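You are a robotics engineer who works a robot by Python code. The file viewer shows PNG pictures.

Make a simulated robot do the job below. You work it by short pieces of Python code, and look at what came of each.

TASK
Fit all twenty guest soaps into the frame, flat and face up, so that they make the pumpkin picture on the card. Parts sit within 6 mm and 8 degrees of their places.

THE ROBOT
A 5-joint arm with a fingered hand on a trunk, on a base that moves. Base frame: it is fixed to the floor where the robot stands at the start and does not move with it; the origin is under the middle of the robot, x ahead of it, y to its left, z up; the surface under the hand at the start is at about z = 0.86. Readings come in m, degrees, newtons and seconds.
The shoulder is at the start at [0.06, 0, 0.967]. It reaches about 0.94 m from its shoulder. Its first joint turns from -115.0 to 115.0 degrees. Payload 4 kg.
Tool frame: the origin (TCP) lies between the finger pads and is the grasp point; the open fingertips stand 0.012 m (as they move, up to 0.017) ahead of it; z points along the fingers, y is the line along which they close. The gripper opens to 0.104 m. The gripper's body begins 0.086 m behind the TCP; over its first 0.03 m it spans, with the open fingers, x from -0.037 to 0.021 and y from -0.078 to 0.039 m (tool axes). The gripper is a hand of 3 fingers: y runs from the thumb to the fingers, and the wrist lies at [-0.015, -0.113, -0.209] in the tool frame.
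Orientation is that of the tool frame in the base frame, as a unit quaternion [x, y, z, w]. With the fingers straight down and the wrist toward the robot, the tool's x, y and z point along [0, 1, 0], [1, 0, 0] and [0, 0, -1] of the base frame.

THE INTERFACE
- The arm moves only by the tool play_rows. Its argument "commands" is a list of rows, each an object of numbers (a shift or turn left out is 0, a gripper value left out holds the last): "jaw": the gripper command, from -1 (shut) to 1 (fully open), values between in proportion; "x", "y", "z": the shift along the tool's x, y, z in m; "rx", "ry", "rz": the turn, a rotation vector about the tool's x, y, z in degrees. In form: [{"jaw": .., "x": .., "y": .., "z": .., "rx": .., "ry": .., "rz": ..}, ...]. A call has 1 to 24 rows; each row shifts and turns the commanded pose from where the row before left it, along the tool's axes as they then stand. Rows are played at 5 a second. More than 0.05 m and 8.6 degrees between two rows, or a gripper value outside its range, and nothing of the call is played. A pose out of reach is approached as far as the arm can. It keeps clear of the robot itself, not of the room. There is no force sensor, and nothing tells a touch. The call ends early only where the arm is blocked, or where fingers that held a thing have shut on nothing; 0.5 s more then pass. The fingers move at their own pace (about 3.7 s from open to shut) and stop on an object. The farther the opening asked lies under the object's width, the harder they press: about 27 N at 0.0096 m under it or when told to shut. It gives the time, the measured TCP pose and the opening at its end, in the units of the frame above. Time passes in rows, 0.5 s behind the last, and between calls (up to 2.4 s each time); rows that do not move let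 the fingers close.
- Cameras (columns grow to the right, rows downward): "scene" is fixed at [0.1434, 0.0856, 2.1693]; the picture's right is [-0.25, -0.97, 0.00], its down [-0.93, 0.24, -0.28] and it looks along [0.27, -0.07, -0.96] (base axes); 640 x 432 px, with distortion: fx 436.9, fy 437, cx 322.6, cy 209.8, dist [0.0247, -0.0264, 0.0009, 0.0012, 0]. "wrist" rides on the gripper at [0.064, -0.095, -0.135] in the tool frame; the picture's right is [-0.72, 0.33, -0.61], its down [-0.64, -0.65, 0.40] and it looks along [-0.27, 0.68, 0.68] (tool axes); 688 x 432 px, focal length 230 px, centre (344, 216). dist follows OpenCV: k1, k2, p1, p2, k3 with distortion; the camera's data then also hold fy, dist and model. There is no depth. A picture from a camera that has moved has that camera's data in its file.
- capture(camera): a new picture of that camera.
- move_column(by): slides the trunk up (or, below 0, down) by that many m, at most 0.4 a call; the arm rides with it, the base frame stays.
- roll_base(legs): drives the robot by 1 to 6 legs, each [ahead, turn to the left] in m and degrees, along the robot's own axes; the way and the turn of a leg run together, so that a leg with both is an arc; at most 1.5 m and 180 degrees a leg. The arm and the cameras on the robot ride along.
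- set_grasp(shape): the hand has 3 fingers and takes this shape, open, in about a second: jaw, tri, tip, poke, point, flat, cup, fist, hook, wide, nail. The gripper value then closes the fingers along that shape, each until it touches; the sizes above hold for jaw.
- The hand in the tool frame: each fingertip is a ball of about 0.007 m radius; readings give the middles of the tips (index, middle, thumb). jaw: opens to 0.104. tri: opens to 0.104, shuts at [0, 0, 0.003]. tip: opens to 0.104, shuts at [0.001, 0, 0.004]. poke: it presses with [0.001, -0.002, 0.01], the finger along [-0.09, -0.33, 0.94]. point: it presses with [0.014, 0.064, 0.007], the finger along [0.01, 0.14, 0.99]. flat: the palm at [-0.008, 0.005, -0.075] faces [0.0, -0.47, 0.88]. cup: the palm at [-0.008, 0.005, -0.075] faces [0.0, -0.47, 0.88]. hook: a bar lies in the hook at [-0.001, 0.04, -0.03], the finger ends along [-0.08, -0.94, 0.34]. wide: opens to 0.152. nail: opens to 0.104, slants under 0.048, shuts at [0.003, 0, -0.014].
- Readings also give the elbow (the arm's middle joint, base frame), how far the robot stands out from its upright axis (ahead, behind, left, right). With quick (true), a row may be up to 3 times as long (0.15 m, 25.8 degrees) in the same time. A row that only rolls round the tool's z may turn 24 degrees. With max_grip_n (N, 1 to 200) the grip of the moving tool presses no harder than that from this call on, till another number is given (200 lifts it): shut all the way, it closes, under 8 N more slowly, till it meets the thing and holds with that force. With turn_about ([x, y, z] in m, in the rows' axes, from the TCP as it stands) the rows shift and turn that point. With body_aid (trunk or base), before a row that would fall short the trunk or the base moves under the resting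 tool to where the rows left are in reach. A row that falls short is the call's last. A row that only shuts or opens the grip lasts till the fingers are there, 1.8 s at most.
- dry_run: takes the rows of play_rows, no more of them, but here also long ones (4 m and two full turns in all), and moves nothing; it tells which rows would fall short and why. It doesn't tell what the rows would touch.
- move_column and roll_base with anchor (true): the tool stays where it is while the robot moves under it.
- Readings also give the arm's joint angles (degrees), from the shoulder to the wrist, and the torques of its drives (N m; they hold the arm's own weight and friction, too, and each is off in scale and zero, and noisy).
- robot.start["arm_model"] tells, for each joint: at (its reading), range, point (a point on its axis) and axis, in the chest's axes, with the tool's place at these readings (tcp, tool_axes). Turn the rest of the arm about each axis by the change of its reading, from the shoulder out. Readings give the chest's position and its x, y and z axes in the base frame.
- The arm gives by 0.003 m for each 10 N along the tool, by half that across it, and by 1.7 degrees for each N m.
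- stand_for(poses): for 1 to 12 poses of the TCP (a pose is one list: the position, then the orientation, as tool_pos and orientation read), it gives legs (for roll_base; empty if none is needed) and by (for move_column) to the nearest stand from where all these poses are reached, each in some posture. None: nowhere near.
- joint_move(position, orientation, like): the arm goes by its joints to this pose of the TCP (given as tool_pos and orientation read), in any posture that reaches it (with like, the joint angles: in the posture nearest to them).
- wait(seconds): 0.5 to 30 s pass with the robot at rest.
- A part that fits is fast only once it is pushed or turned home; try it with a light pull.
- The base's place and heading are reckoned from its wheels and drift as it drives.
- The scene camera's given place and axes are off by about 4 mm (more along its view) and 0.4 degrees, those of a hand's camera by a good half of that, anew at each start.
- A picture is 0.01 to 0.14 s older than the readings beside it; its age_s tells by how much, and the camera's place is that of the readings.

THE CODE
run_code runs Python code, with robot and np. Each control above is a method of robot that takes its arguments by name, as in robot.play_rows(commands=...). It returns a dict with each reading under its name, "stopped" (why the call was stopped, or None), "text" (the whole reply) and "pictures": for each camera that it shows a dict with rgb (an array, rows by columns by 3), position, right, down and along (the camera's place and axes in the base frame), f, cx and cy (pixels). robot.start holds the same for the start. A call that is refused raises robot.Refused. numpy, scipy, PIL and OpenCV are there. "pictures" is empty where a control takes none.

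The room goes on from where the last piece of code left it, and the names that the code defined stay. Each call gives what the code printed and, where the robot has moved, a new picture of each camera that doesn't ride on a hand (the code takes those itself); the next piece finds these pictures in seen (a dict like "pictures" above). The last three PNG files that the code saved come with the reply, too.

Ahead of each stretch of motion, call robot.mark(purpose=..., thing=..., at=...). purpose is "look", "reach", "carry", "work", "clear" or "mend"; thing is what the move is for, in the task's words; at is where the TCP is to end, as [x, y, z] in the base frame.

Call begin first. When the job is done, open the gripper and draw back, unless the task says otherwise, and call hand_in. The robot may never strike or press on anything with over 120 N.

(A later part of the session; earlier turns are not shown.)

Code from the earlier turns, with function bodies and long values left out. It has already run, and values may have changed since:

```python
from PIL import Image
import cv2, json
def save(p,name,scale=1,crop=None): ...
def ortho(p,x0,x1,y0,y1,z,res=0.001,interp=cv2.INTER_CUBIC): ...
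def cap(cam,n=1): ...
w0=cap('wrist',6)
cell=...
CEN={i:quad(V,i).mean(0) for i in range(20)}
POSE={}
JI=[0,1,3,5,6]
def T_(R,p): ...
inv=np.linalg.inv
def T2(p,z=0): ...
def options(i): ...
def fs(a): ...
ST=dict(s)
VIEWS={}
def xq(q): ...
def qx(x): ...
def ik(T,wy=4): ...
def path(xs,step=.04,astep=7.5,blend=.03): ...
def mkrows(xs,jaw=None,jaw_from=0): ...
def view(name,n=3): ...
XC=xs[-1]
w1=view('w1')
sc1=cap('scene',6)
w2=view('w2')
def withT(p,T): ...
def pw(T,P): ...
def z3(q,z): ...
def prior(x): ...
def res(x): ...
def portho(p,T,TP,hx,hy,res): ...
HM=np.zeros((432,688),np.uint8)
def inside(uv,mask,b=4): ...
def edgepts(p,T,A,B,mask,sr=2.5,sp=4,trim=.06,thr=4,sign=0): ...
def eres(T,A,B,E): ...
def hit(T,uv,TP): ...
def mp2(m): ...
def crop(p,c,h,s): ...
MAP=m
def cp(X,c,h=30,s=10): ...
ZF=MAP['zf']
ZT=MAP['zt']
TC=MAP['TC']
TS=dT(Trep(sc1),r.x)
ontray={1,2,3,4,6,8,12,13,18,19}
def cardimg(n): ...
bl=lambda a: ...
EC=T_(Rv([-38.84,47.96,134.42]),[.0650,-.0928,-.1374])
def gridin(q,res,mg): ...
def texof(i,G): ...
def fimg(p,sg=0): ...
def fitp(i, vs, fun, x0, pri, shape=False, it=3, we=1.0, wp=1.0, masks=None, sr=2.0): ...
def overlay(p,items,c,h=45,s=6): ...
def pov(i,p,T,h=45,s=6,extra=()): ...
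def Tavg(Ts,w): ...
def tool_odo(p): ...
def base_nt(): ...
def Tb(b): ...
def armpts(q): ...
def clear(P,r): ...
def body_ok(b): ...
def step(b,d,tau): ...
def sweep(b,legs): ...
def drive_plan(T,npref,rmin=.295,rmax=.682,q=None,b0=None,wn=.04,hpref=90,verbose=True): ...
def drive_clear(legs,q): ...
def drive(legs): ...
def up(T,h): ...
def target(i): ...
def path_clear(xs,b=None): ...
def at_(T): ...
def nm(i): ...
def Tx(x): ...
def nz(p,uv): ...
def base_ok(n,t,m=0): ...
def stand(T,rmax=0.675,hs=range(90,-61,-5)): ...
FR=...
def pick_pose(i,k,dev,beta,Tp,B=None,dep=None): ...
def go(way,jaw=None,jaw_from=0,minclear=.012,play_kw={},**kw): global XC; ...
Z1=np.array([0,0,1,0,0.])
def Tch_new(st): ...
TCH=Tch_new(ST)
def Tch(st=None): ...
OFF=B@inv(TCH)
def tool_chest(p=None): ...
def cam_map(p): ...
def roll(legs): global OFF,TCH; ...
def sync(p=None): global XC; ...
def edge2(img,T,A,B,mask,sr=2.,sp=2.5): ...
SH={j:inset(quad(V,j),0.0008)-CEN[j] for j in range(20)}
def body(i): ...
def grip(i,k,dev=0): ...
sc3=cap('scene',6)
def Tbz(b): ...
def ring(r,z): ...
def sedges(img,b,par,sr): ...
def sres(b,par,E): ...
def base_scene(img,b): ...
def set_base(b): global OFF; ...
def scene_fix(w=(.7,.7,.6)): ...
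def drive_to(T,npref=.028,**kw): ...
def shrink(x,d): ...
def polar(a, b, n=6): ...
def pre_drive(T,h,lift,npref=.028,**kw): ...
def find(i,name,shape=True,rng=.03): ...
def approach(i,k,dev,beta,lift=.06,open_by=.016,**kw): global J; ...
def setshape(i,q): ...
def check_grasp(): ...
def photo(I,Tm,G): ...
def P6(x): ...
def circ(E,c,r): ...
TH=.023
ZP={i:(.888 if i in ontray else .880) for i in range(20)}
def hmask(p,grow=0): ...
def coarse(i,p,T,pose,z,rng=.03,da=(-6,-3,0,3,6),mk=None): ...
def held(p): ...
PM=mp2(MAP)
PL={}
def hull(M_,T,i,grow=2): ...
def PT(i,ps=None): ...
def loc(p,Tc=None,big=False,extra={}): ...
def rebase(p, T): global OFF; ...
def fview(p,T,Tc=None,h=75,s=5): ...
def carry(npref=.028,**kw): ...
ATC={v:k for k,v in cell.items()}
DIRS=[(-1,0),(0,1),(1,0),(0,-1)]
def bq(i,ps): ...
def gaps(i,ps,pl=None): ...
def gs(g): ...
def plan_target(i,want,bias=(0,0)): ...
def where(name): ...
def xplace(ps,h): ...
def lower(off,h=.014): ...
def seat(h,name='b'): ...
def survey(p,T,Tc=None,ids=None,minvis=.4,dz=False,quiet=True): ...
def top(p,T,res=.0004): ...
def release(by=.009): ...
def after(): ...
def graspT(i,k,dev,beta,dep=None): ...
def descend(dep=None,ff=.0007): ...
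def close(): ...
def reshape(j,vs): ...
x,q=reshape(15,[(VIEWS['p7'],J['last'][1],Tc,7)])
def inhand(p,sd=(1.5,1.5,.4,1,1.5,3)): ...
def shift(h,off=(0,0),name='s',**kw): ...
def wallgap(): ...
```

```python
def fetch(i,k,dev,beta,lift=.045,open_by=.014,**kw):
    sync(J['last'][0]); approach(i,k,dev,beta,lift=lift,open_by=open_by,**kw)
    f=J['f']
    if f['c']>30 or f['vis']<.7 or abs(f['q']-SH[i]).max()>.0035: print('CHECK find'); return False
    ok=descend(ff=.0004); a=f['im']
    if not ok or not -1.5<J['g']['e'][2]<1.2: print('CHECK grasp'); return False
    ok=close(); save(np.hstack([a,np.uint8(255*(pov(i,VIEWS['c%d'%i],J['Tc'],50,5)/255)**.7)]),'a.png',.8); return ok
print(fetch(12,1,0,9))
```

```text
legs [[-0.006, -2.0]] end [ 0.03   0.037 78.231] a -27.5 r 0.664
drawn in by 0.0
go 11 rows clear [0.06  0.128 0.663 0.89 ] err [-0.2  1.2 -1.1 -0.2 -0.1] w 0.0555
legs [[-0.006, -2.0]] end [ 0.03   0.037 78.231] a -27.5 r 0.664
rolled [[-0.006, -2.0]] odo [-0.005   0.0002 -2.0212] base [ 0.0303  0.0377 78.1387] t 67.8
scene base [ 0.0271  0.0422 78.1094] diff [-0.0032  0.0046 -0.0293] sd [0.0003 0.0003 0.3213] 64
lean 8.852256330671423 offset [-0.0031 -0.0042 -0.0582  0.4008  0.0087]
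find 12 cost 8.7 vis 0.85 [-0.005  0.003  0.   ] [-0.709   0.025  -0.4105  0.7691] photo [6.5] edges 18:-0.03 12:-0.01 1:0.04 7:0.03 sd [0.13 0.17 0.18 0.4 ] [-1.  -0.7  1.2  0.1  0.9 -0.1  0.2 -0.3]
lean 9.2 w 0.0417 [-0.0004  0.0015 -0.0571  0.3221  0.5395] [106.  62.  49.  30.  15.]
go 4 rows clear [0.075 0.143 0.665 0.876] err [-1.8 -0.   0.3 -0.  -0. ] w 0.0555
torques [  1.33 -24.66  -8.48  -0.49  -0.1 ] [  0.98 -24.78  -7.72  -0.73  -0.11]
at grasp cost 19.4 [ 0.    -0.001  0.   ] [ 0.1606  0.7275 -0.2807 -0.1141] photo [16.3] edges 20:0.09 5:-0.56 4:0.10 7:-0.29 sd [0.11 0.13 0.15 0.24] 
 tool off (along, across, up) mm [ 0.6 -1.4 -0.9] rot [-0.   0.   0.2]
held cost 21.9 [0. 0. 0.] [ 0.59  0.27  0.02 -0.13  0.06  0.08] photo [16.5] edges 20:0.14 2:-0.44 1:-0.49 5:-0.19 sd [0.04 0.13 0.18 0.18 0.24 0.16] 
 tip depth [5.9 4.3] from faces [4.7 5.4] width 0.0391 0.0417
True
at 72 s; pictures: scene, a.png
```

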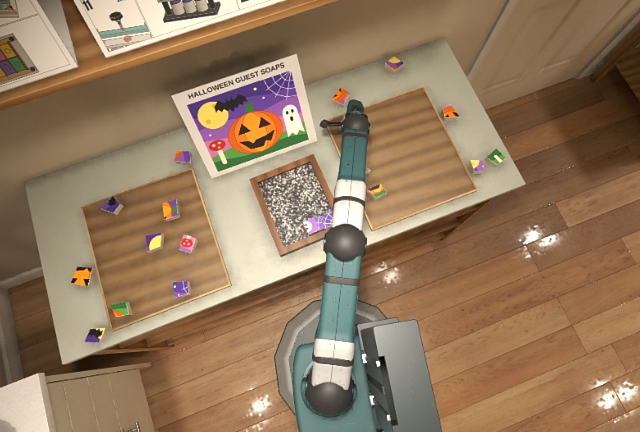

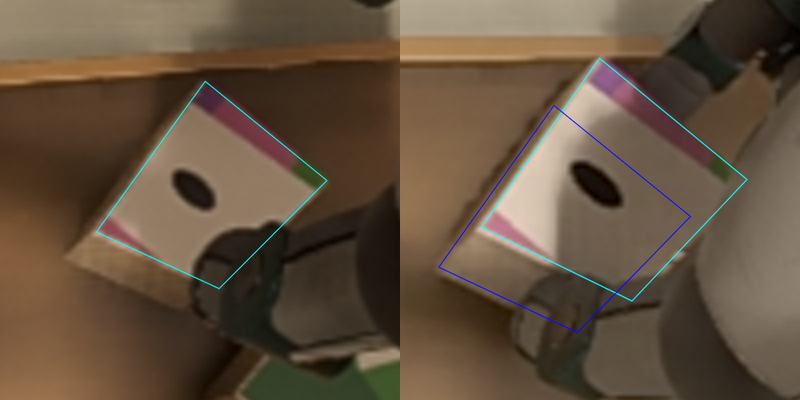

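```python
def multishape(i,vs,masks=None):
    n=len(vs); fun=lambda x:[inv(P6([x[4*k],x[4*k+1],x[4*k+2],0,0,x[4*k+3]]))@vs[k][1] for k in range(n)]
    x,q,info=fitp(i,[v[0] for v in vs],fun,np.zeros(4*n),lambda x:x/np.tile([3,3,.6,3],n),shape=True,masks=masks,sr=1.5)
    print('shape',i,x.round(1),info.split(' sd')[0],((q-SH[i])*1000).ravel().round(1)); SH[i]=q; return fun(x)
B13=Tb(np.array([-.023,-.7367,88.6])); vs=[(J['f']['p'],inv(J['f']['Tp'])@J['f']['T']),(J['g']['p'],J['g']['Tc'])]
for n in ('h13',):
    p=VIEWS[n]; T=B13@tool_chest(p)@EC; c,ps=coarse(12,p,T,POSE[12],.8885,.01); vs.append((p,inv(T2(ps,.8885))@T))
Ts=multishape(12,vs); J['g']['Tc']=Ts[1]; held(VIEWS['c12']); print((SH[12]+CEN[12])*1000)
save(np.uint8(255*(np.hstack([overlay(v[0],[(T,z3(SH[12],0),(0,255,255))],pw(T,[0,0,0]),42,6) for v,T in zip(vs,Ts)])/255)**.7),'a.png')
Tt=target(12)@J['Tc']@inv(EC); sync(); way,d=pre_drive(Tt,.05,.07); xs=path([XC]+way); print(len(xs),np.array([qx(x) for x in xs[::3]]).round(0),path_clear(xs[5:]))
print(robot.dry_run(commands=mkrows(xs)[:24])['text'])
```

```text
shape 12 [-0.  -0.1 -0.3 -0.1  0.  -0.1 -0.1 -0.4 -0.5  0.6  0.4 -0.6] photo [6.6, 16.2, 6.2] edges 18:-0.05 13:0.15 1:0.75 8:0.30 20:0.09 4:-0.27 4:0.18 7:-0.05 17:-0.38 10:-0.22 16:-0.12 8:-0.14 [-0.2  0.3  0.1 -0.3 -0.8 -0.1  0.1  0.3]
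held cost 22.4 [0. 0. 0.] [ 0.56  0.29  0.02 -0.09  0.19 -0.15] photo [16.4] edges 20:0.13 2:-0.15 1:-0.17 6:-0.03 sd [0.04 0.12 0.18 0.17 0.24 0.16] 
 tip depth [5.7 4.2] from faces [4.5 5.2] width 0.0391 0.0417
[[  -8.4177  -63.9791]
 [  -6.8496 -109.3819]
 [ -47.4477 -109.4037]
 [ -37.5326  -70.9914]]
legs [[-0.228, 20.0]] end [ 0.021 -0.186 98.121] a 21.5 r 0.592
drawn in by 0.0
33 [[ 106.   63.   49.   31.   15.]
 [ 105.   57.   46.   42.    8.]
 [ 102.   55.   47.   51.  -10.]
 [  99.   53.   48.   59.  -29.]
 [  96.   51.   51.   66.  -47.]
 [  93.   50.   54.   73.  -65.]
 [  90.   48.   57.   78.  -83.]
 [  87.   46.   61.   84. -101.]
 [  84.   45.   65.   89. -119.]
 [  81.   44.   69.   94. -137.]
 [  78.   43.   73.   98. -155.]] [0.0396 0.1494 0.6588 0.9381]
every row is in reach
fingertips at the last pose, as now bent (base frame): [[0.572, 0.051, 0.955], [0.595, 0.064, 1.014], [0.6, 0.014, 0.979]]
at 72 s; pictures: scene, a.png
```

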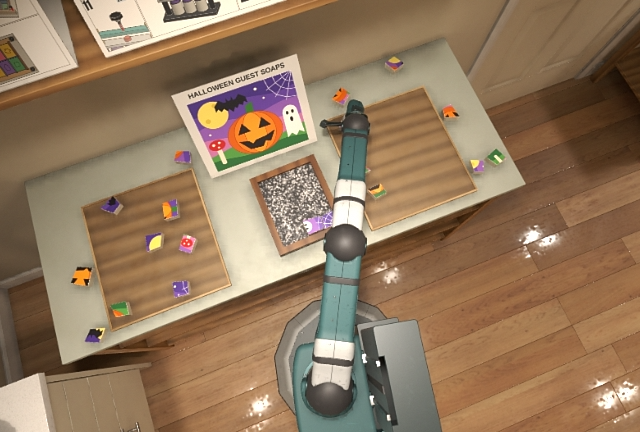

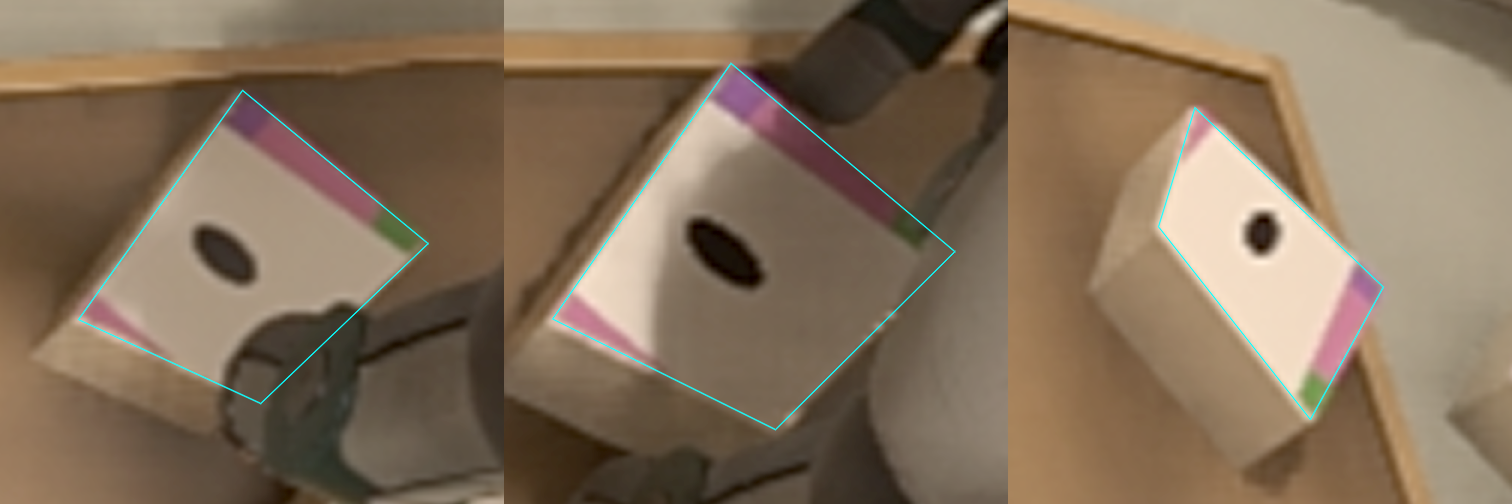

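```python
def carry(npref=.028,h=.05,**kw):
    i=J['i']; G=J['Tc']@inv(EC); Tt=target(i)@G; sync()
    way,d=pre_drive(Tt,h,.07,npref,**kw)
    robot.mark(purpose='carry',thing=nm(i),at=at_(Tt))
    go(way,minclear=.002); p=view('l%d'%i); Tc,x=inhand(p)
    assert abs(x[:3]).max()<3 and abs(x[3:]).max()<5 and ST['gripper_width']>J['w']-.01
    Tt=target(i)@inv(P6(x*.6))@G; drive_to(Tt,npref,**kw); arrive(d,h)
def arrive(d=0,h=.05):
    i=J['i']
    if d>0: sync(); go([ik(inv(OFF@TCH)@up(target(i)@J['Tcn']@inv(EC),h))[0]])
    p=view('p%d'%i); Tc,x=inhand(p); T=loc(p,Tc,True); rebase(p,T); J['last']=(p,T); print('base',base_nt())
    x,e=ik(inv(OFF@TCH)@target(i)@Tc@inv(EC)); print('tilt left',e.round(2),qx(x).round(0)); save(fview(p,T,Tc,110,3),'a.png')
carry()
p,T=J['last']; survey(p,T,J['Tcn'],dz=True,quiet=False)
```

```text
legs [[-0.228, 20.0]] end [ 0.021 -0.186 98.121] a 21.5 r 0.592
drawn in by 0.0
go 32 rows clear [0.04  0.145 0.659 0.875] err [ 0.5  0.4 -0.3 -0.2 -0.1] w 0.0391
in hand [-0.34  0.18  0.38  0.17  0.57  0.87] photo [12.4] edges 20:-0.26 5:-0.40 - 6:-0.05 w 0.0391 -0.0593 tq [  0.33 -19.96  -7.43   1.14  -0.08]
legs [[-0.226, 20.0]] end [ 0.021 -0.184 98.121] a 21.3 r 0.592
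rolled [[-0.226, 20.0]] odo [-0.2262 -0.0412 19.3543] base [ 0.0233 -0.1892 98.1528] t 80.8
scene base [ 0.0187 -0.1885 97.9507] diff [-0.0045  0.0007 -0.2021] sd [0.0003 0.0002 0.2989] 75
in hand [-0.54  0.1   0.18  0.33  0.23  1.15] photo [7.3] edges 5:-0.71 5:0.03 - - w 0.0386 -0.0593 tq [  0.71 -19.76  -7.35   1.06  -0.08]
loc [ 0.71 -0.71 -0.46  0.12 -0.1   0.33] 282:0.07 - - 51:0.03 17:0.04 26:0.03 - 43:0.06 - 32:0.04 sd [0.22 0.2  0.06 0.05 0.06 0.02]
base [ 0.0221 -0.1924 98.3636]
tilt left [-0.36  1.39  0.08] [  76.   48.   75.   95. -162.]
15 0.955637707948244 [-0.6  -1.72  0.22 -0.83  0.25 -0.44] photo [10.2] edges 10:0.84 18:0.13 3:0.30 26:-0.41 sd [0.04 0.16 0.13 0.33 0.27 0.36]
7 1.0 [-0.82 -1.37 -0.18 -0.16 -0.74  0.05] photo [10.0] edges 17:-0.43 17:-0.21 13:0.01 18:0.35 sd [0.09 0.15 0.09 0.3  0.22 0.25]
survey 15:[-0.6 -1.7  0.2 -0.8  0.3 -0.4] 7:[-0.8 -1.4 -0.2 -0.2 -0.7  0.1]
at 81 s; pictures: scene, a.png
```

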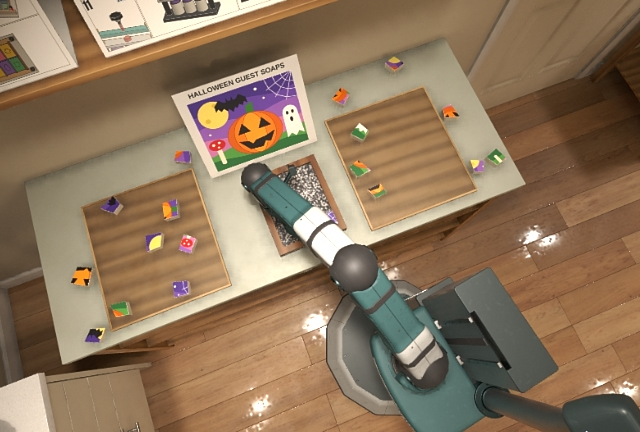

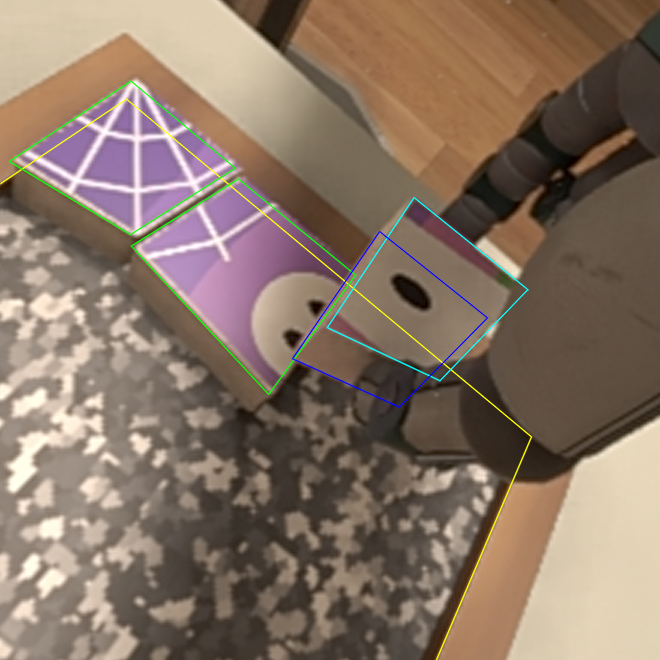

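```python
def loc_at(p,b,Tc=None,i=None,pl=None):
    global OFF,PL
    O,P_,i0=OFF.copy(),PL,J['i']; set_base(np.array(b)); PL={j:P_[j] for j in pl}; J['i']=i
    try: return loc(p,Tc)
    finally: OFF,PL,J['i']=O,P_,i0
Tc7=inv(EC@np.eye(4))
vs={'r15':loc_at(VIEWS['r15'],[.0356,-.1103,90.3],pl=[15]),'r7':loc_at(VIEWS['r7'],[.0312,.0427,80.23],pl=[15,7]),'p12':J['last'][1]}
Cc=np.r_[FR[:2],1.05]
def scl(T,s): return T_(T[:3,:3],Cc+s*(T[:3,3]-Cc))
for j,ns in ((15,['r15','r7','p12']),(7,['r7','p12'])):
    ms=[hull(hmask(VIEWS[n],2),J['Tcn'],12,1) if n=='p12' else hmask(VIEWS[n],2) for n in ns]
    fun=lambda x:[inv(PT(j,PL[j]+x[:3]*[.001,.001,1])@P6([0,0,x[3],0,0,0]))@scl(vs[n],1+x[4]/100) for n in ns]
    x,q,info=fitp(j,[VIEWS[n] for n in ns],fun,np.zeros(5),lambda x:x/5,masks=ms,shape=True,sr=1.5); print(j,x,info,((q-SH[j])*1000).ravel().round(1))
    print('TH',ZF+TH+x[3]/1000-(1.05+(1+x[4]/100)*(ZF-1.05)))
```

```text
loc [ 0.2   0.23  0.14 -0.02  0.05 -0.  ] 430:0.05 86:0.07 24:0.19 4:0.26 49:0.34 40:0.06 21:0.05 - 18:0.30 30:0.10 sd [0.05 0.12 0.11 0.03 0.02 0.01]
loc [ 0.53 -0.05 -0.07 -0.02  0.15  0.  ] 530:0.09 88:0.05 30:0.27 2:0.07 75:0.56 55:0.18 25:0.06 7:0.18 23:0.08 35:0.23 sd [0.04 0.1  0.09 0.02 0.02 0.01]
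15 [-0.4682 -1.5234  0.0131 -0.1642  0.7474] photo [13.8, 10.8, 10.3] edges - 12:0.04 21:-0.11 9:-0.03 2:0.09 28:-0.08 21:0.04 21:0.36 12:-0.00 17:0.15 3:0.04 26:-0.04 sd [0.02 0.05 0.04 0.08 0.05] [-0.9  0.6 -0.7  0.1 -0.   0.1  0.2 -0.1]
TH 0.024117696102654018
7 [-0.8766 -1.1516 -0.0525  0.4703  0.3392] photo [16.5, 10.3] edges 10:0.03 8:0.06 12:0.03 5:-0.81 19:0.03 17:-0.08 13:-0.00 18:0.02 sd [0.05 0.07 0.05 0.12 0.08] [ 0.5 -0.4  0.2 -0.3  0.1 -0.1 -0.1  0.1]
TH 0.024052075768645764
at 81 s; pictures: none, as the robot has not moved
```

```python
sf=1.0055; sz=lambda z:1.05+sf*(z-1.05)
PM=Cc+sf*(PM-Cc); ZF=sz(ZF); ZT=sz(ZT); TC=scl(TC,sf); TF=T2(FR,ZF); HI=np.array([.0895,.1115]); TH=.0241
MT={n:scl(T,sf) for n,T in MAP['T'].items()}
f1,u1=portho(w1,MT['w1'],TF,.1,.122,.0005); f2,u2=portho(w2,MT['w2'],TF,.1,.122,.0005)
a=cv2.GaussianBlur(cv2.erode(inside(u1,HM).astype(np.float32),np.ones((15,15))),(0,0),4)[...,None]; FREF=np.uint8(f1*a+f2*(1-a))
CREF,u=portho(w0,MT['w0'],TC,.15,.18,.0007)
vs={n:scl(T,sf) for n,T in vs.items()}
for j,ns in ((15,['r15','r7','p12']),(7,['r7','p12'])):
    x,q=reshape(j,[(VIEWS[n],vs[n],J['Tcn'] if n=='p12' else None,12) for n in ns]); SH[j]=q; PL[j]=PL[j]+x[:3]*[.001,.001,1]
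for j in PL: print(j,gs(gaps(j,PL[j])),(PL[j]-np.r_[CEN[j],0])*[1e3,1e3,1])
p=VIEWS['p12']; T=loc(p,J['Tcn']); rebase(p,T); J['last']=(p,T)
print(gs(gaps(12,np.r_[CEN[12],0],{15:np.r_[CEN[15],0]})))
J['tp']=plan_target(12,{0:.3,1:1.0})
lower((-3,1.5),.0135)
```

```text
15 [-0.5175 -1.3557  0.0148 -0.0312] photo [13.8, 10.9, 10.2] edges - 12:0.04 21:-0.11 9:-0.03 2:0.09 28:-0.08 21:0.04 21:0.36 12:-0.00 17:0.15 3:0.04 26:-0.05 sd [0.01 0.02 0.04 0.02] [-0.9  0.6 -0.8  0.2  0.   0.1  0.2 -0.2]
7 [-0.7415 -1.3421 -0.0498  0.0026] photo [16.5, 10.3] edges 10:0.04 7:0.06 12:0.04 4:-0.70 19:0.04 17:-0.07 13:-0.00 18:0.01 sd [0.02 0.01 0.05 0.02] [ 0.5 -0.4  0.3 -0.4  0.1 -0.2 -0.1  0.1]
15 R(2.6,3.2) N(2.7,2.1) [-0.9794  0.9374  0.3658]
7 R(1.5,1.5) N(-0.1,0.1) L(3.2,2.7) [ 0.0613 -1.4019 -0.0274]
loc [-0.18 -0.36 -0.2   0.12 -0.09 -0.  ] 288:0.07 - - 51:0.03 17:0.05 26:0.03 - 44:0.05 - 32:0.04 sd [0.22 0.2  0.06 0.05 0.06 0.02]
R(1.4,0.7) N(1.7,1.6)
target 12 [-0.23 -0.61 -0.26] R(0.5,0.3) N(1.0,1.1)
go 3 rows clear [0.224 0.321 0.703 0.902] err [ 0.  -0.8  0.5  0.1 -0.2] w 0.0376
in hand [-0.77  0.75 -0.4  -0.48  1.13  0.35] photo [7.4] edges 13:-0.08 2:0.86 - 3:0.39 w 0.0376 -0.0593 tq [  0.2  -21.39  -6.68   0.97  -0.11]
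loc [-0.45 -0.16 -0.41  0.15 -0.08  0.01] 254:0.09 - - 45:0.03 20:0.04 26:0.04 - 37:0.14 - 25:0.13 sd [0.17 0.13 0.06 0.04 0.05 0.02]
soap: off target [-3.73  2.43 -0.59] height 12.6 tilt [-0.8  0.2] R(3.9,4.2) N(3.2,3.8)
at 82 s; pictures: scene, a.png
```

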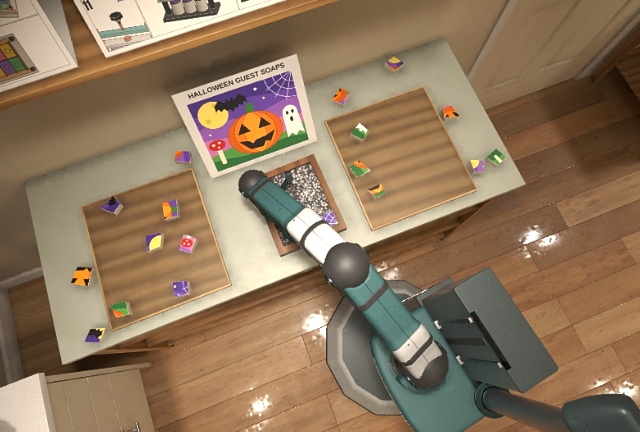

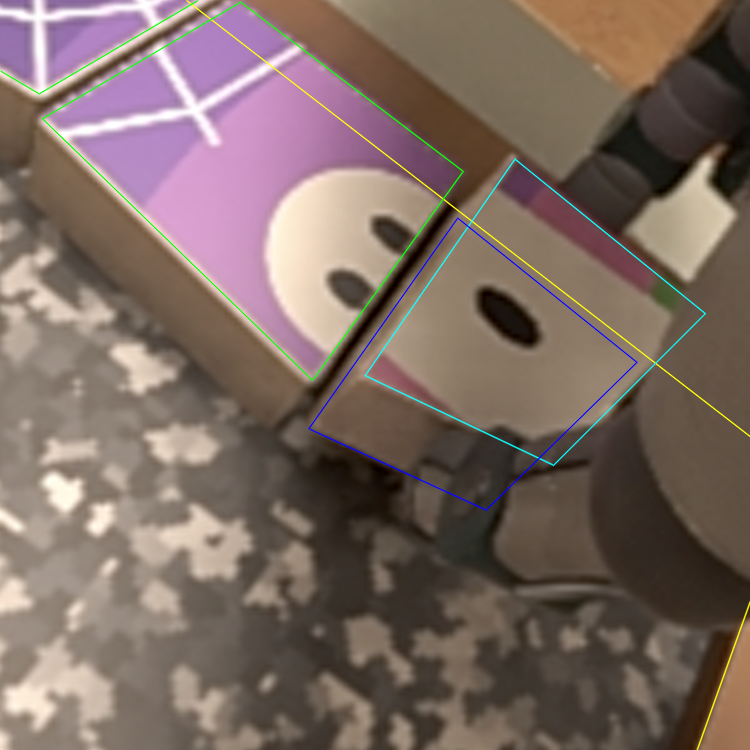

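```python
J['tp']=plan_target(12,{0:.4,1:1.4})
e=seat(.0005)
if abs(e[:2]).max()<1.2 and J['h']<.003: release(.006)
```

```text
target 12 [-0.34 -0.22 -0.25] R(0.6,0.4) N(1.4,1.5)
go 3 rows clear [0.221 0.321 0.703 0.89 ] err [0.8 0.4 0.9 0.1 0.4] w 0.0376
in hand [-0.91  0.62 -0.61 -0.56  0.46  0.78] photo [7.6] edges 18:0.26 4:0.17 - 3:0.49 w 0.0376 -0.0593 tq [  0.59 -20.61  -6.75   1.    -0.08]
loc [ 0.03 -0.37 -0.54  0.14 -0.09 -0.  ] 232:0.10 - - 43:0.03 22:0.03 27:0.02 - 35:0.21 - 25:0.09 sd [0.15 0.12 0.06 0.03 0.05 0.02]
soap: off target [-0.58 -0.43  0.24] height -0.2 tilt [-0.8  0.1] R(1.3,0.9) N(1.0,1.0)
loc [-0.33 -0.5  -0.46  0.14 -0.07 -0.01] 226:0.11 - - 43:0.02 22:0.03 27:0.02 - 35:0.22 - 25:0.10 sd [0.15 0.12 0.06 0.03 0.05 0.02]
12 0.8854748603351955 [ 0.04 -0.09  0.21 -0.89 -0.16  0.27] photo [7.5] edges 10:0.54 7:0.09 - 2:0.39 sd [0.1  0.4  0.27 0.63 0.43 0.44]
survey 12:[ 0.  -0.1  0.2 -0.9 -0.2  0.3]
survey 15:[-0.1  0.   0.1] 7:[-0.1  0.1  0. ] 12:[0.1 0.5 0.3]
placed 12 cost 8 from target [-0.44  0.05  0.58] from nominal [-0.78 -0.16  0.33] R(1.1,0.5) N(1.6,1.4) w 0.0481
at 84 s; pictures: scene, a.png
```

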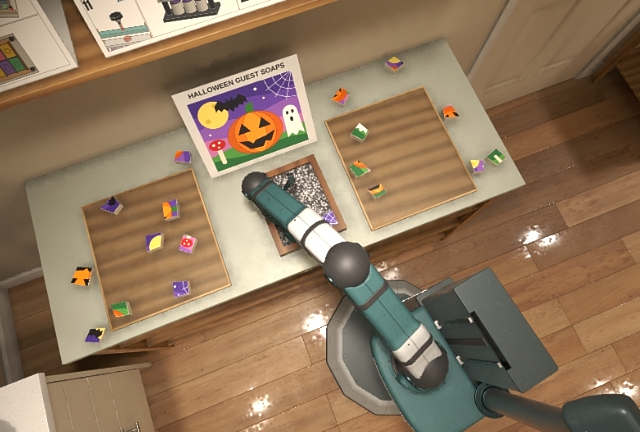

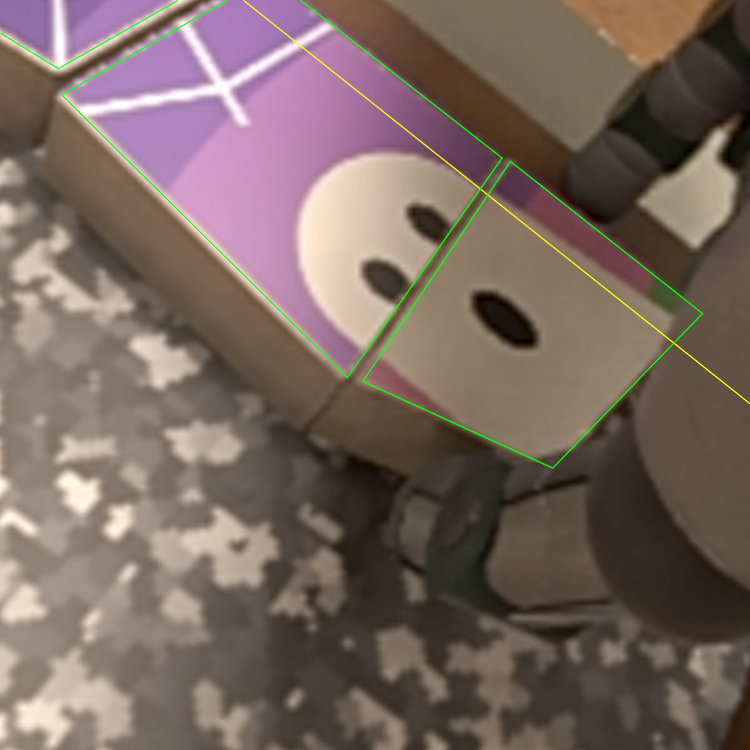

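```python
def show_opt(i):
    for o in options(i)[:2]: print(i,cell[i],'c%.1f k%d dev%d b%d w%.3f wedge%.0f'%o[:6],'|',fs(o[6]),'|',fs(o[7]))
def scene_check(ids):
    a=cap('scene',3); o={}
    for j in ids:
        P=POSE[j]; A,B=[ortho(withT(s_,TS),P[0]-.02,P[0]+.02,P[1]-.02,P[1]+.02,ZP[j],.002).astype(float) for s_ in ((sc3 if j==13 else sc1),a)]; o[j]=int(abs(A-B).mean())
    print('scene change',o)
def approach(i,k,dev,beta,lift=.06,open_by=.016,stay=False,**kw):
    global J
    G,w=graspT(i,k,dev,beta); Tg=T2(POSE[i],ZP[i])@G; J=dict(i=i,k=k,dev=dev,beta=beta)
    if stay:
        x,b,w=pick_pose(i,k,dev,beta,T2(POSE[i],ZP[i])); x1=XC+lift*Z1; robot.mark(purpose='reach',thing=nm(i),at=at_(Tg))
        go([x1]+polar(x1,x+.06*Z1),jaw=w+open_by,jaw_from=2)
    else:
        way,d=pre_drive(Tg,.065,lift,**kw)
        robot.mark(purpose='reach',thing=nm(i),at=at_(Tg))
        go(way,jaw=w+open_by,jaw_from=2); drive_to(Tg,**kw); sync()
        x,b,w=pick_pose(i,k,dev,beta,T2(POSE[i],ZP[i])); print('lean',b,'offset',x-XC)
        if np.linalg.norm((x-XC)[:2])>.022: go([x+.055*Z1],minclear=.004)
    J['f']=find(i,'h%d'%i); save(J['f']['im'],'a.png')
def grab():
    i=J['i']; f=J['f']
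    if f['c']>30 or f['vis']<.6 or abs(f['q']-SH[i]).max()>.0035: print('CHECK find'); return False
    ok=descend(ff=.0002); a=f['im']
    if not ok or not -1.5<J['g']['e'][2]<1.2: print('CHECK grasp'); return False
    return grab2()
def grab2():
    i=J['i']; f=J['f']
    J['g']['Tc']=multishape(i,[(f['p'],inv(f['Tp'])@f['T']),(J['g']['p'],J['g']['Tc'])])[1]
    ok=close(); save(np.hstack([f['im'],np.uint8(255*(pov(i,VIEWS['c%d'%i],J['Tc'],50,5)/255)**.7)]),'a.png',.8); return ok
def fetch(i,k,dev,beta,lift=.045,open_by=.014,**kw):
    sync(J['last'][0]); approach(i,k,dev,beta,lift=lift,open_by=open_by,**kw); return grab()
ZP={i:(.8886 if i in ontray else .8805) for i in range(20)}
scene_check([j for j in range(20) if j not in PL]); show_opt(13)
print(fetch(13,3,0,-10))
```

```text
scene change {0: 1, 1: 1, 2: 0, 3: 3, 4: 2, 5: 0, 6: 2, 8: 1, 9: 1, 10: 1, 11: 1, 13: 2, 14: 1, 16: 0, 17: 2, 18: 2, 19: 4}
13 (3, 4) c1.8 k3 dev0 b-4 w0.043 wedge6 | n0.04 t-0.75 h90 a31 r0.67 - | n0.03 t0.04 h90 a-7 r0.31 -
13 (3, 4) c14.5 k0 dev5 b36 w0.045 wedge14 | n0.04 t-0.19 h90 a-15 r0.51 - | n0.04 t0.47 h50 a-53 r0.42 -
legs [[-0.433, -16.0]] end [ 0.025 -0.624 82.36 ] a 23.3 r 0.615
drawn in by 0.0
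go 22 rows clear [0.18  0.322 0.486 0.889] err [-1.   1.3  3.3  0.  -0.2] w 0.0547
legs [[-0.433, -16.0]] end [ 0.025 -0.624 82.36 ] a 23.3 r 0.615
rolled [[-0.433, -16.0]] odo [ -0.4225   0.057  -15.0432] base [ 0.025  -0.6188 82.7906] t 91.6
scene base [ 0.0213 -0.6181 82.6519] diff [-0.0037  0.0008 -0.1386] sd [0.0002 0.0002 0.2257] 141
lean -10.385367164044425 offset [-0.0094 -0.0074 -0.0671 -0.1295 -0.4314]
find 13 cost 12.2 vis 0.98 [-0.006 -0.003  0.   ] [-0.2039  0.4375  0.1991 -0.7011] photo [5.7] edges 5:0.00 15:0.01 19:0.01 17:0.02 sd [0.29 0.05 0.19 0.41] [-0.  -0.4 -0.4 -0.1  0.   0.3  0.4  0.1]
lean -10.0 w 0.0425 [-0.012  -0.0012 -0.0676 -0.0525  0.1389] [ 60.  51.  71.  20. -16.]
go 5 rows clear [0.095 0.193 1.066 0.875] err [-0.8  0.8  0.4  0.   0.1] w 0.0547
torques [  1.19 -21.92  -8.75  -0.29  -0.1 ] [  0.61 -22.96  -8.12  -0.39  -0.08]
at grasp cost 16.6 [ 0.001 -0.001  0.   ] [-1.0902  0.4485 -0.3313  0.5866] photo [8.6] edges - 10:-0.06 20:0.02 8:0.04 sd [0.23 0.03 0.15 0.23] 
 tool off (along, across, up) mm [-0.7  0.3 -0.7] rot [-0.   0.   0.3]
shape 13 [ 0.1  0.1 -0.1 -0.1 -0.  -0.   0.1 -0.2] photo [5.7, 8.6] edges 5:0.01 15:0.02 19:-0.01 17:-0.02 - 10:-0.03 20:0.02 7:0.04 [-0.   0.   0.   0.   0.1 -0.1 -0.1 -0. ]
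held cost 18.1 [ 0.001 -0.001  0.   ] [-1.26 -0.45  0.04 -0.07 -0.13  0.28] photo [8.2] edges - 3:-0.01 20:-0.02 7:-0.03 sd [0.14 0.13 0.18 0.19 0.19 0.18] 
 tip depth [6.1 5.1] from faces [4.6 4.9] width 0.0394 0.0425
True
at 95 s; pictures: scene, a.png
```

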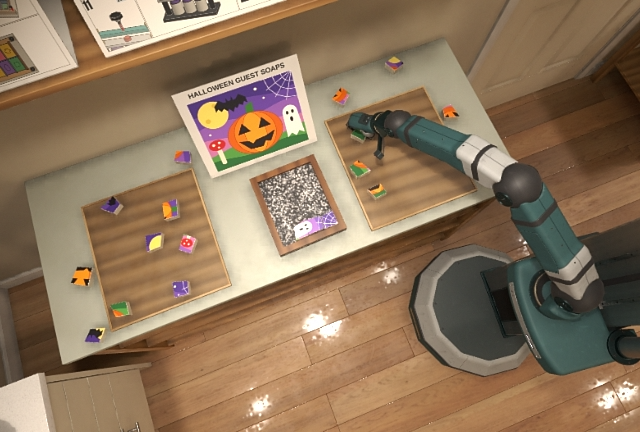

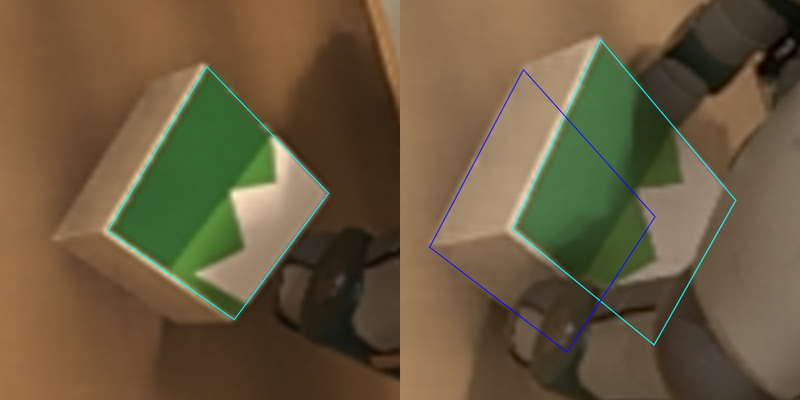

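```python
carry()
p,T=J['last']; survey(p,T,J['Tcn'])
print((SH[13]+CEN[13])*1000, gs(gaps(13,np.r_[CEN[13],0],{12:np.r_[CEN[12],0]})))
J['tp']=plan_target(13,{0:.6,1:1.3,2:1.3})
lower((-2.5,1.5),.0135)
```

```text
legs [[0.0, 7.293], [0.733, 0.0]] end [ 0.022  0.115 90.   ] a -14.9 r 0.336
drawn in by 0.0
go 17 rows clear [0.096 0.192 1.076 0.875] err [ 2.8 -1.1 -1.4 -0.2  0.3] w 0.0392
in hand [ 0.09  0.01 -0.17 -0.22  0.17 -0.04] photo [6.7] edges - 3:-0.01 20:-0.01 7:0.00 w 0.0392 -0.0574 tq [  0.88 -10.47  -7.23  -0.36  -0.1 ]
legs [[0.0, 7.293], [0.734, 0.0]] end [ 0.022  0.116 90.   ] a -15.0 r 0.335
rolled [[0.0, 7.293]] odo [0.0001 0.0003 7.1037] base [ 0.0222 -0.6181 90.0597] t 100.3
scene base [ 0.0214 -0.6177 89.8677] diff [-0.0008  0.0004 -0.192 ] sd [0.0002 0.0002 0.2391] 144
legs [[0.733, 0.0]] end [ 0.022  0.116 89.945] a -15.0 r 0.336
rolled [[0.733, 0.0]] odo [0.7437 0.0012 0.0057] base [ 0.0211  0.1259 89.9504] t 104.4
scene base [ 0.0228  0.1306 89.9928] diff [0.0017 0.0048 0.0424] sd [0.0004 0.0004 0.3877] 51
in hand [ 0.18  0.15 -0.35  0.07 -0.33 -0.03] photo [13.0] edges - 3:0.10 20:-0.06 6:0.07 w 0.0392 -0.0574 tq [ -0.1  -10.42  -7.32  -0.4   -0.01]
loc [ 2.8  -0.74  0.28 -0.11  0.18  0.17] 68:0.08 128:0.06 8:0.22 2:0.22 30:0.16 33:0.06 6:0.05 - 3:0.24 26:0.29 sd [0.11 0.23 0.32 0.04 0.04 0.03]
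base [ 0.0247  0.1269 90.1442]
tilt left [ 0.39  1.29 -0.06] [106.  13. 134.  -5. -18.]
survey 7:[ 0.2 -0.3  0.1]
[[ -38.8355  -71.1216]
 [ -49.2262 -109.7714]
 [ -87.1008 -109.227 ]
 [ -86.5779  -65.2042]] R(0.3,0.7) N(1.3,1.8) L(1.9,2.5)
target 13 [-0.84 -0.2   0.69] R(0.6,0.7) N(1.3,1.4) L(1.4,1.3)
go 3 rows clear [0.227 0.412 0.578 0.902] err [ 0.6  0.4 -0.3 -0.1  0.1] w 0.0392
in hand [ 0.06  0.07 -0.18  0.17 -0.46 -0.19] photo [13.3] edges - 3:0.04 20:-0.06 7:0.14 w 0.0392 -0.0574 tq [ -0.07 -11.04  -6.89  -0.52  -0.04]
loc [ 0.09  0.16 -0.55 -0.11  0.19  0.04] 70:0.12 122:0.08 9:0.12 3:0.28 32:0.12 33:0.09 7:0.03 - 1:0.32 21:0.33 sd [0.08 0.21 0.31 0.04 0.04 0.02]
soap: off target [-3.17  0.95 -0.18] height 12.1 tilt [-1.6  0.3] R(3.8,4.1) N(2.2,2.4) L(-1.9,-1.7)
at 105 s; pictures: scene, a.png
```

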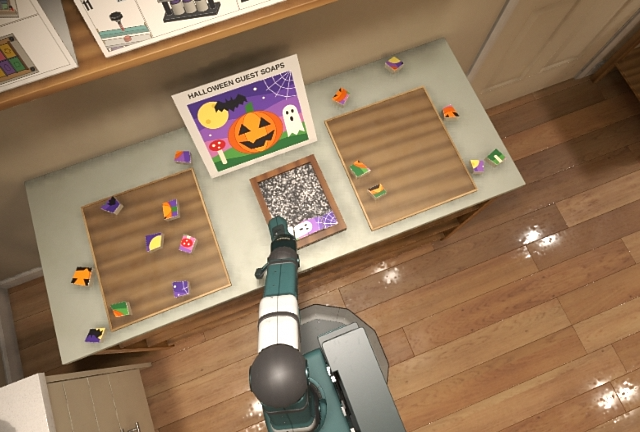

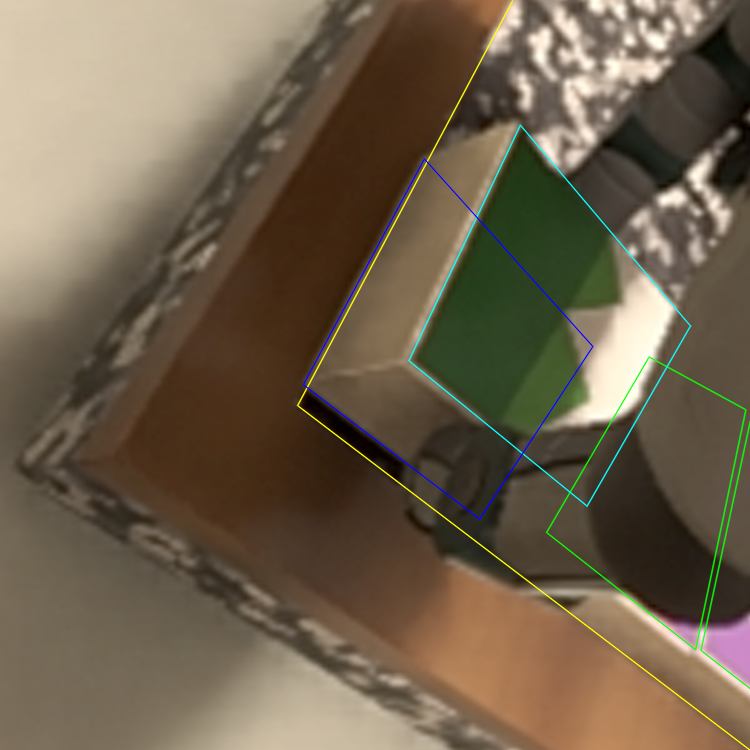

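```python
J['tp']=plan_target(13,{0:.2,1:1.3,2:1.8})
shift(.012)
if wallgap()>.5:
    e=shift(.0012,name='b')
    if abs(e[:2]).max()<1.5 and J['h']<.0035: release(.006)
```

```text
target 13 [-0.39 -0.2   0.7 ] R(0.2,0.3) N(1.3,1.4) L(1.8,1.8)
go 1 rows clear [0.227 0.414 0.578 0.901] err [ 0.4  0.6  0.3 -0.2  0.1] w 0.0392
in hand [ 0.16  0.12 -0.29  0.21 -0.67 -0.3 ] photo [13.4] edges - 3:0.06 20:-0.08 7:0.17 w 0.0392 -0.0574 tq [  0.67 -11.82  -6.89  -0.36  -0.1 ]
loc [ 0.53  0.46 -0.04 -0.11  0.14 -0.  ] 80:0.11 120:0.08 10:0.14 3:0.26 33:0.12 33:0.12 7:0.05 - - 20:0.22 sd [0.07 0.2  0.29 0.04 0.04 0.02]
soap: off target [-0.28 -0.2  -0.2 ] height 12.4 tilt [-2.2  0.4] R(0.3,0.6) N(1.0,1.2) L(1.4,1.6)
go 3 rows clear [0.224 0.414 0.578 0.889] err [-0.8 -0.8  0.6  0.2  0.1] w 0.0392
in hand [ 0.02  0.02 -0.17  0.12 -0.29 -0.14] photo [13.3] edges - 3:0.05 20:-0.08 6:0.31 w 0.0392 -0.0574 tq [  0.39 -11.84  -6.26  -0.53  -0.08]
loc [ 0.46 -0.12  0.19 -0.08  0.19  0.02] 76:0.11 118:0.06 10:0.17 3:0.51 34:0.15 34:0.14 8:0.03 - - 21:0.28 sd [0.07 0.19 0.28 0.04 0.04 0.02]
soap: off target [ 0.95  0.64 -0.08] height 1.2 tilt [-1.7  1. ] R(-0.6,-0.4) N(1.9,2.0) L(2.7,2.8)
loc [ 0.17  0.1   0.2  -0.07  0.17  0.01] 74:0.10 118:0.07 10:0.16 3:0.42 32:0.13 34:0.13 8:0.05 - - 22:0.32 sd [0.07 0.2  0.29 0.04 0.04 0.02]
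13 0.8418708240534521 [-0.2  -0.21 -1.3   0.37  0.12 -1.39] photo [13.8] edges - 8:0.07 20:-0.26 7:0.18 sd [0.38 0.31 0.22 0.48 0.32 0.36]
survey 13:[-0.2 -0.2 -1.3  0.4  0.1 -1.4]
survey 7:[-0.1  0.   0. ] 13:[ 0.2  0.  -1.1]
placed 13 cost 18 from target [ 1.15  0.69 -1.17] from nominal [ 0.76  0.49 -0.47] R(-1.3,-0.3) N(1.6,2.5) L(2.5,3.4) w 0.048
at 108 s; pictures: scene, a.png
```

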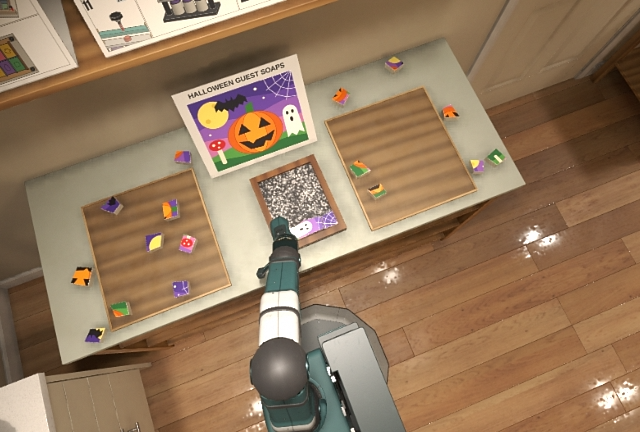

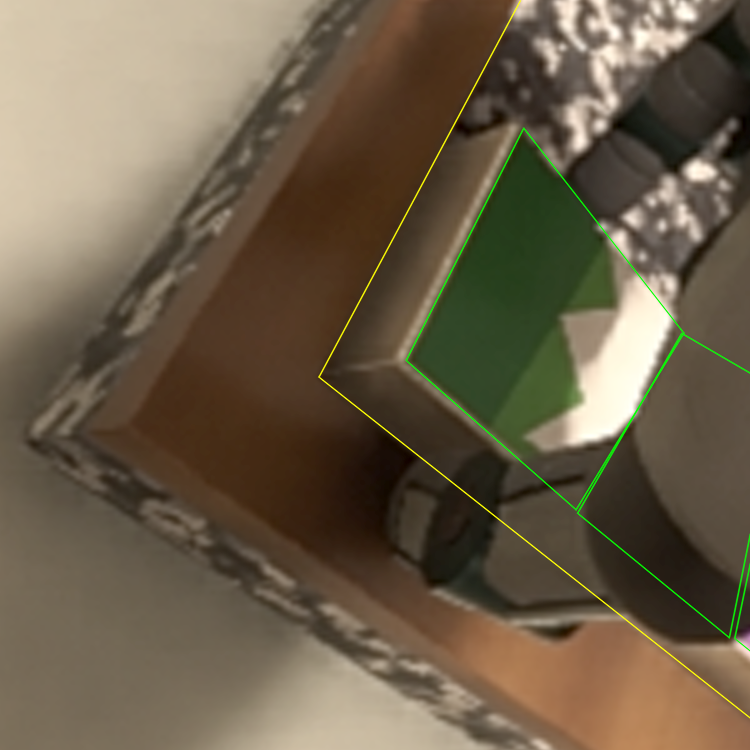

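```python
DEP=.0035
ok=fetch(18,3,0,0); print(ok)
if ok:
    Image.open('a.png').save('b.png'); carry()
    p,T=J['last']; survey(p,T,J['Tcn'])
    for j in PL: print(j,gs(gaps(j,PL[j])),((PL[j]-np.r_[CEN[j],0])*[1e3,1e3,1]).round(1))
    print('nominal',gs(gaps(18,np.r_[CEN[18],0],{j:np.r_[CEN[j],0] for j in PL})))
    J['tp']=plan_target(18,{1:.3,2:1.5})
```

```text
legs [[-0.533, 0.0]] end [ 0.026 -0.407 90.217] a 11.3 r 0.460
drawn in by 0.0
go 9 rows clear [0.16  0.292 0.455 0.889] err [-0.8  1.4 -0.8  0.4  0. ] w 0.0595
legs [[-0.533, 0.0]] end [ 0.026 -0.407 90.217] a 11.3 r 0.460
rolled [[-0.533, 0.0]] odo [-0.5307  0.0039 -0.6884] base [ 0.0224 -0.4044 89.5041] t 113.5
scene base [ 0.0216 -0.4064 89.8881] diff [-0.0008 -0.0019  0.384 ] sd [0.0002 0.0003 0.2591] 130
lean -0.14845399184699204 offset [ 0.0031 -0.0039 -0.0637 -0.1907 -0.3226]
find 18 cost 10.7 vis 0.94 [-0.004  0.     0.   ] [ 0.3182 -0.3444  0.5418 -0.4975] photo [4.6] edges 12:0.02 17:0.01 17:-0.01 12:0.01 sd [0.37 0.12 0.2  0.63] [-0.7  0.6  0.3  0.5  0.2  1.2  0.4 -1.3]
lean -1.3 w 0.0471 [ 0.0031 -0.0006 -0.0643 -0.2117 -2.2526] [ 78.  30. 109.   4.  -2.]
go 4 rows clear [0.126 0.293 0.979 0.876] err [ 1.5  1.  -0.2  0.2  0.1] w 0.0595
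torques [  1.08 -15.65  -7.84  -0.34  -0.08] [  0.17 -17.01  -7.05  -0.47  -0.05]
at grasp cost 19.0 [-0.001  0.001  0.   ] [ 0.1537 -0.5961 -0.1344 -0.1212] photo [7.5] edges - 12:-0.01 19:-0.00 4:0.13 sd [0.21 0.07 0.15 0.27] 
 tool off (along, across, up) mm [ 0.   1.1 -1.1] rot [-0.2  0.1  0.2]
shape 18 [ 0.   0.2 -0.2 -0.1  0.   0.1 -0.1 -0.2] photo [4.6, 7.4] edges 12:0.03 17:0.01 17:-0.02 12:-0.03 - 12:-0.01 19:0.01 4:0.07 [-0.1  0.   0.2 -0.   0.2 -0.2 -0.1 -0.2]
held cost 20.0 [-0.001 -0.001  0.   ] [ 0.86 -0.5  -0.11 -0.11  0.14  0.02] photo [7.1] edges - 5:0.04 19:0.03 5:0.11 sd [0.09 0.14 0.18 0.21 0.22 0.18] 
 tip depth [5.2 3.7] from faces [4.9 5.2] width 0.0419 0.0471
True
legs [[0.396, 0.0]] end [ 0.024 -0.01  89.734] a 0.1 r 0.369
drawn in by 0.0
go 6 rows clear [0.125 0.294 0.977 0.876] err [-3.6  0.8 -0.5  0.  -0.4] w 0.0419
in hand [ 0.11  0.25 -0.22 -0.35  0.3  -0.12] photo [6.6] edges - 6:0.00 19:0.02 6:0.06 w 0.0419 -0.059 tq [  0.46 -11.82  -7.2   -0.52  -0.13]
legs [[0.397, 0.0]] end [ 0.024 -0.009 89.734] a -0.0 r 0.368
rolled [[0.397, 0.0]] odo [ 0.3993 -0.0022 -0.602 ] base [ 0.0259 -0.0065 89.1114] t 121.2
scene base [ 0.0252 -0.0069 89.3246] diff [-0.0007 -0.0004  0.2132] sd [0.0003 0.0002 0.3171] 73
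in hand [ 0.19  0.05 -0.12 -0.65 -0.36  0.45] photo [7.2] edges - 5:-0.03 19:-0.05 6:0.29 w 0.0412 -0.059 tq [  0.48 -12.14  -7.46  -0.44  -0.07]
loc [ 2.3  -0.69 -0.09 -0.1   0.24  0.23] 78:0.09 120:0.05 8:0.18 13:0.08 20:0.10 42:0.40 6:0.06 10:0.05 - 27:0.29 sd [0.09 0.19 0.17 0.03 0.03 0.02]
base [ 0.0276 -0.0094 89.4643]
tilt left [-0.    0.11 -0.  ] [ 89.  16. 129.  -3.  -2.]
survey 15:[ 0.   0.1 -0.3] 7:[-0.3  0.2 -0.1] 12:[ 0.5 -0.1 -0.6] 13:[-0.3  0.4  0.7]
15 R(2.3,3.1) N(2.7,2.3) L(0.1,0.5) [-1.1  1.   0.1]
7 R(1.8,1.8) N(-0.1,0.1) L(3.1,2.3) [-0.2 -1.4  0. ]
12 R(0.5,0.1) N(1.4,1.5) L(0.1,0.0) [-0.3 -0.2 -0.2]
13 R(0.0,0.1) N(2.2,2.6) L(2.5,2.9) [0.5 0.8 0.2]
nominal N(1.3,0.5) L(2.2,2.1)
target 18 [-0.61  0.49 -0.44] N(0.5,0.2) L(1.5,1.6)
at 121 s; pictures: scene, b.png, a.png
```

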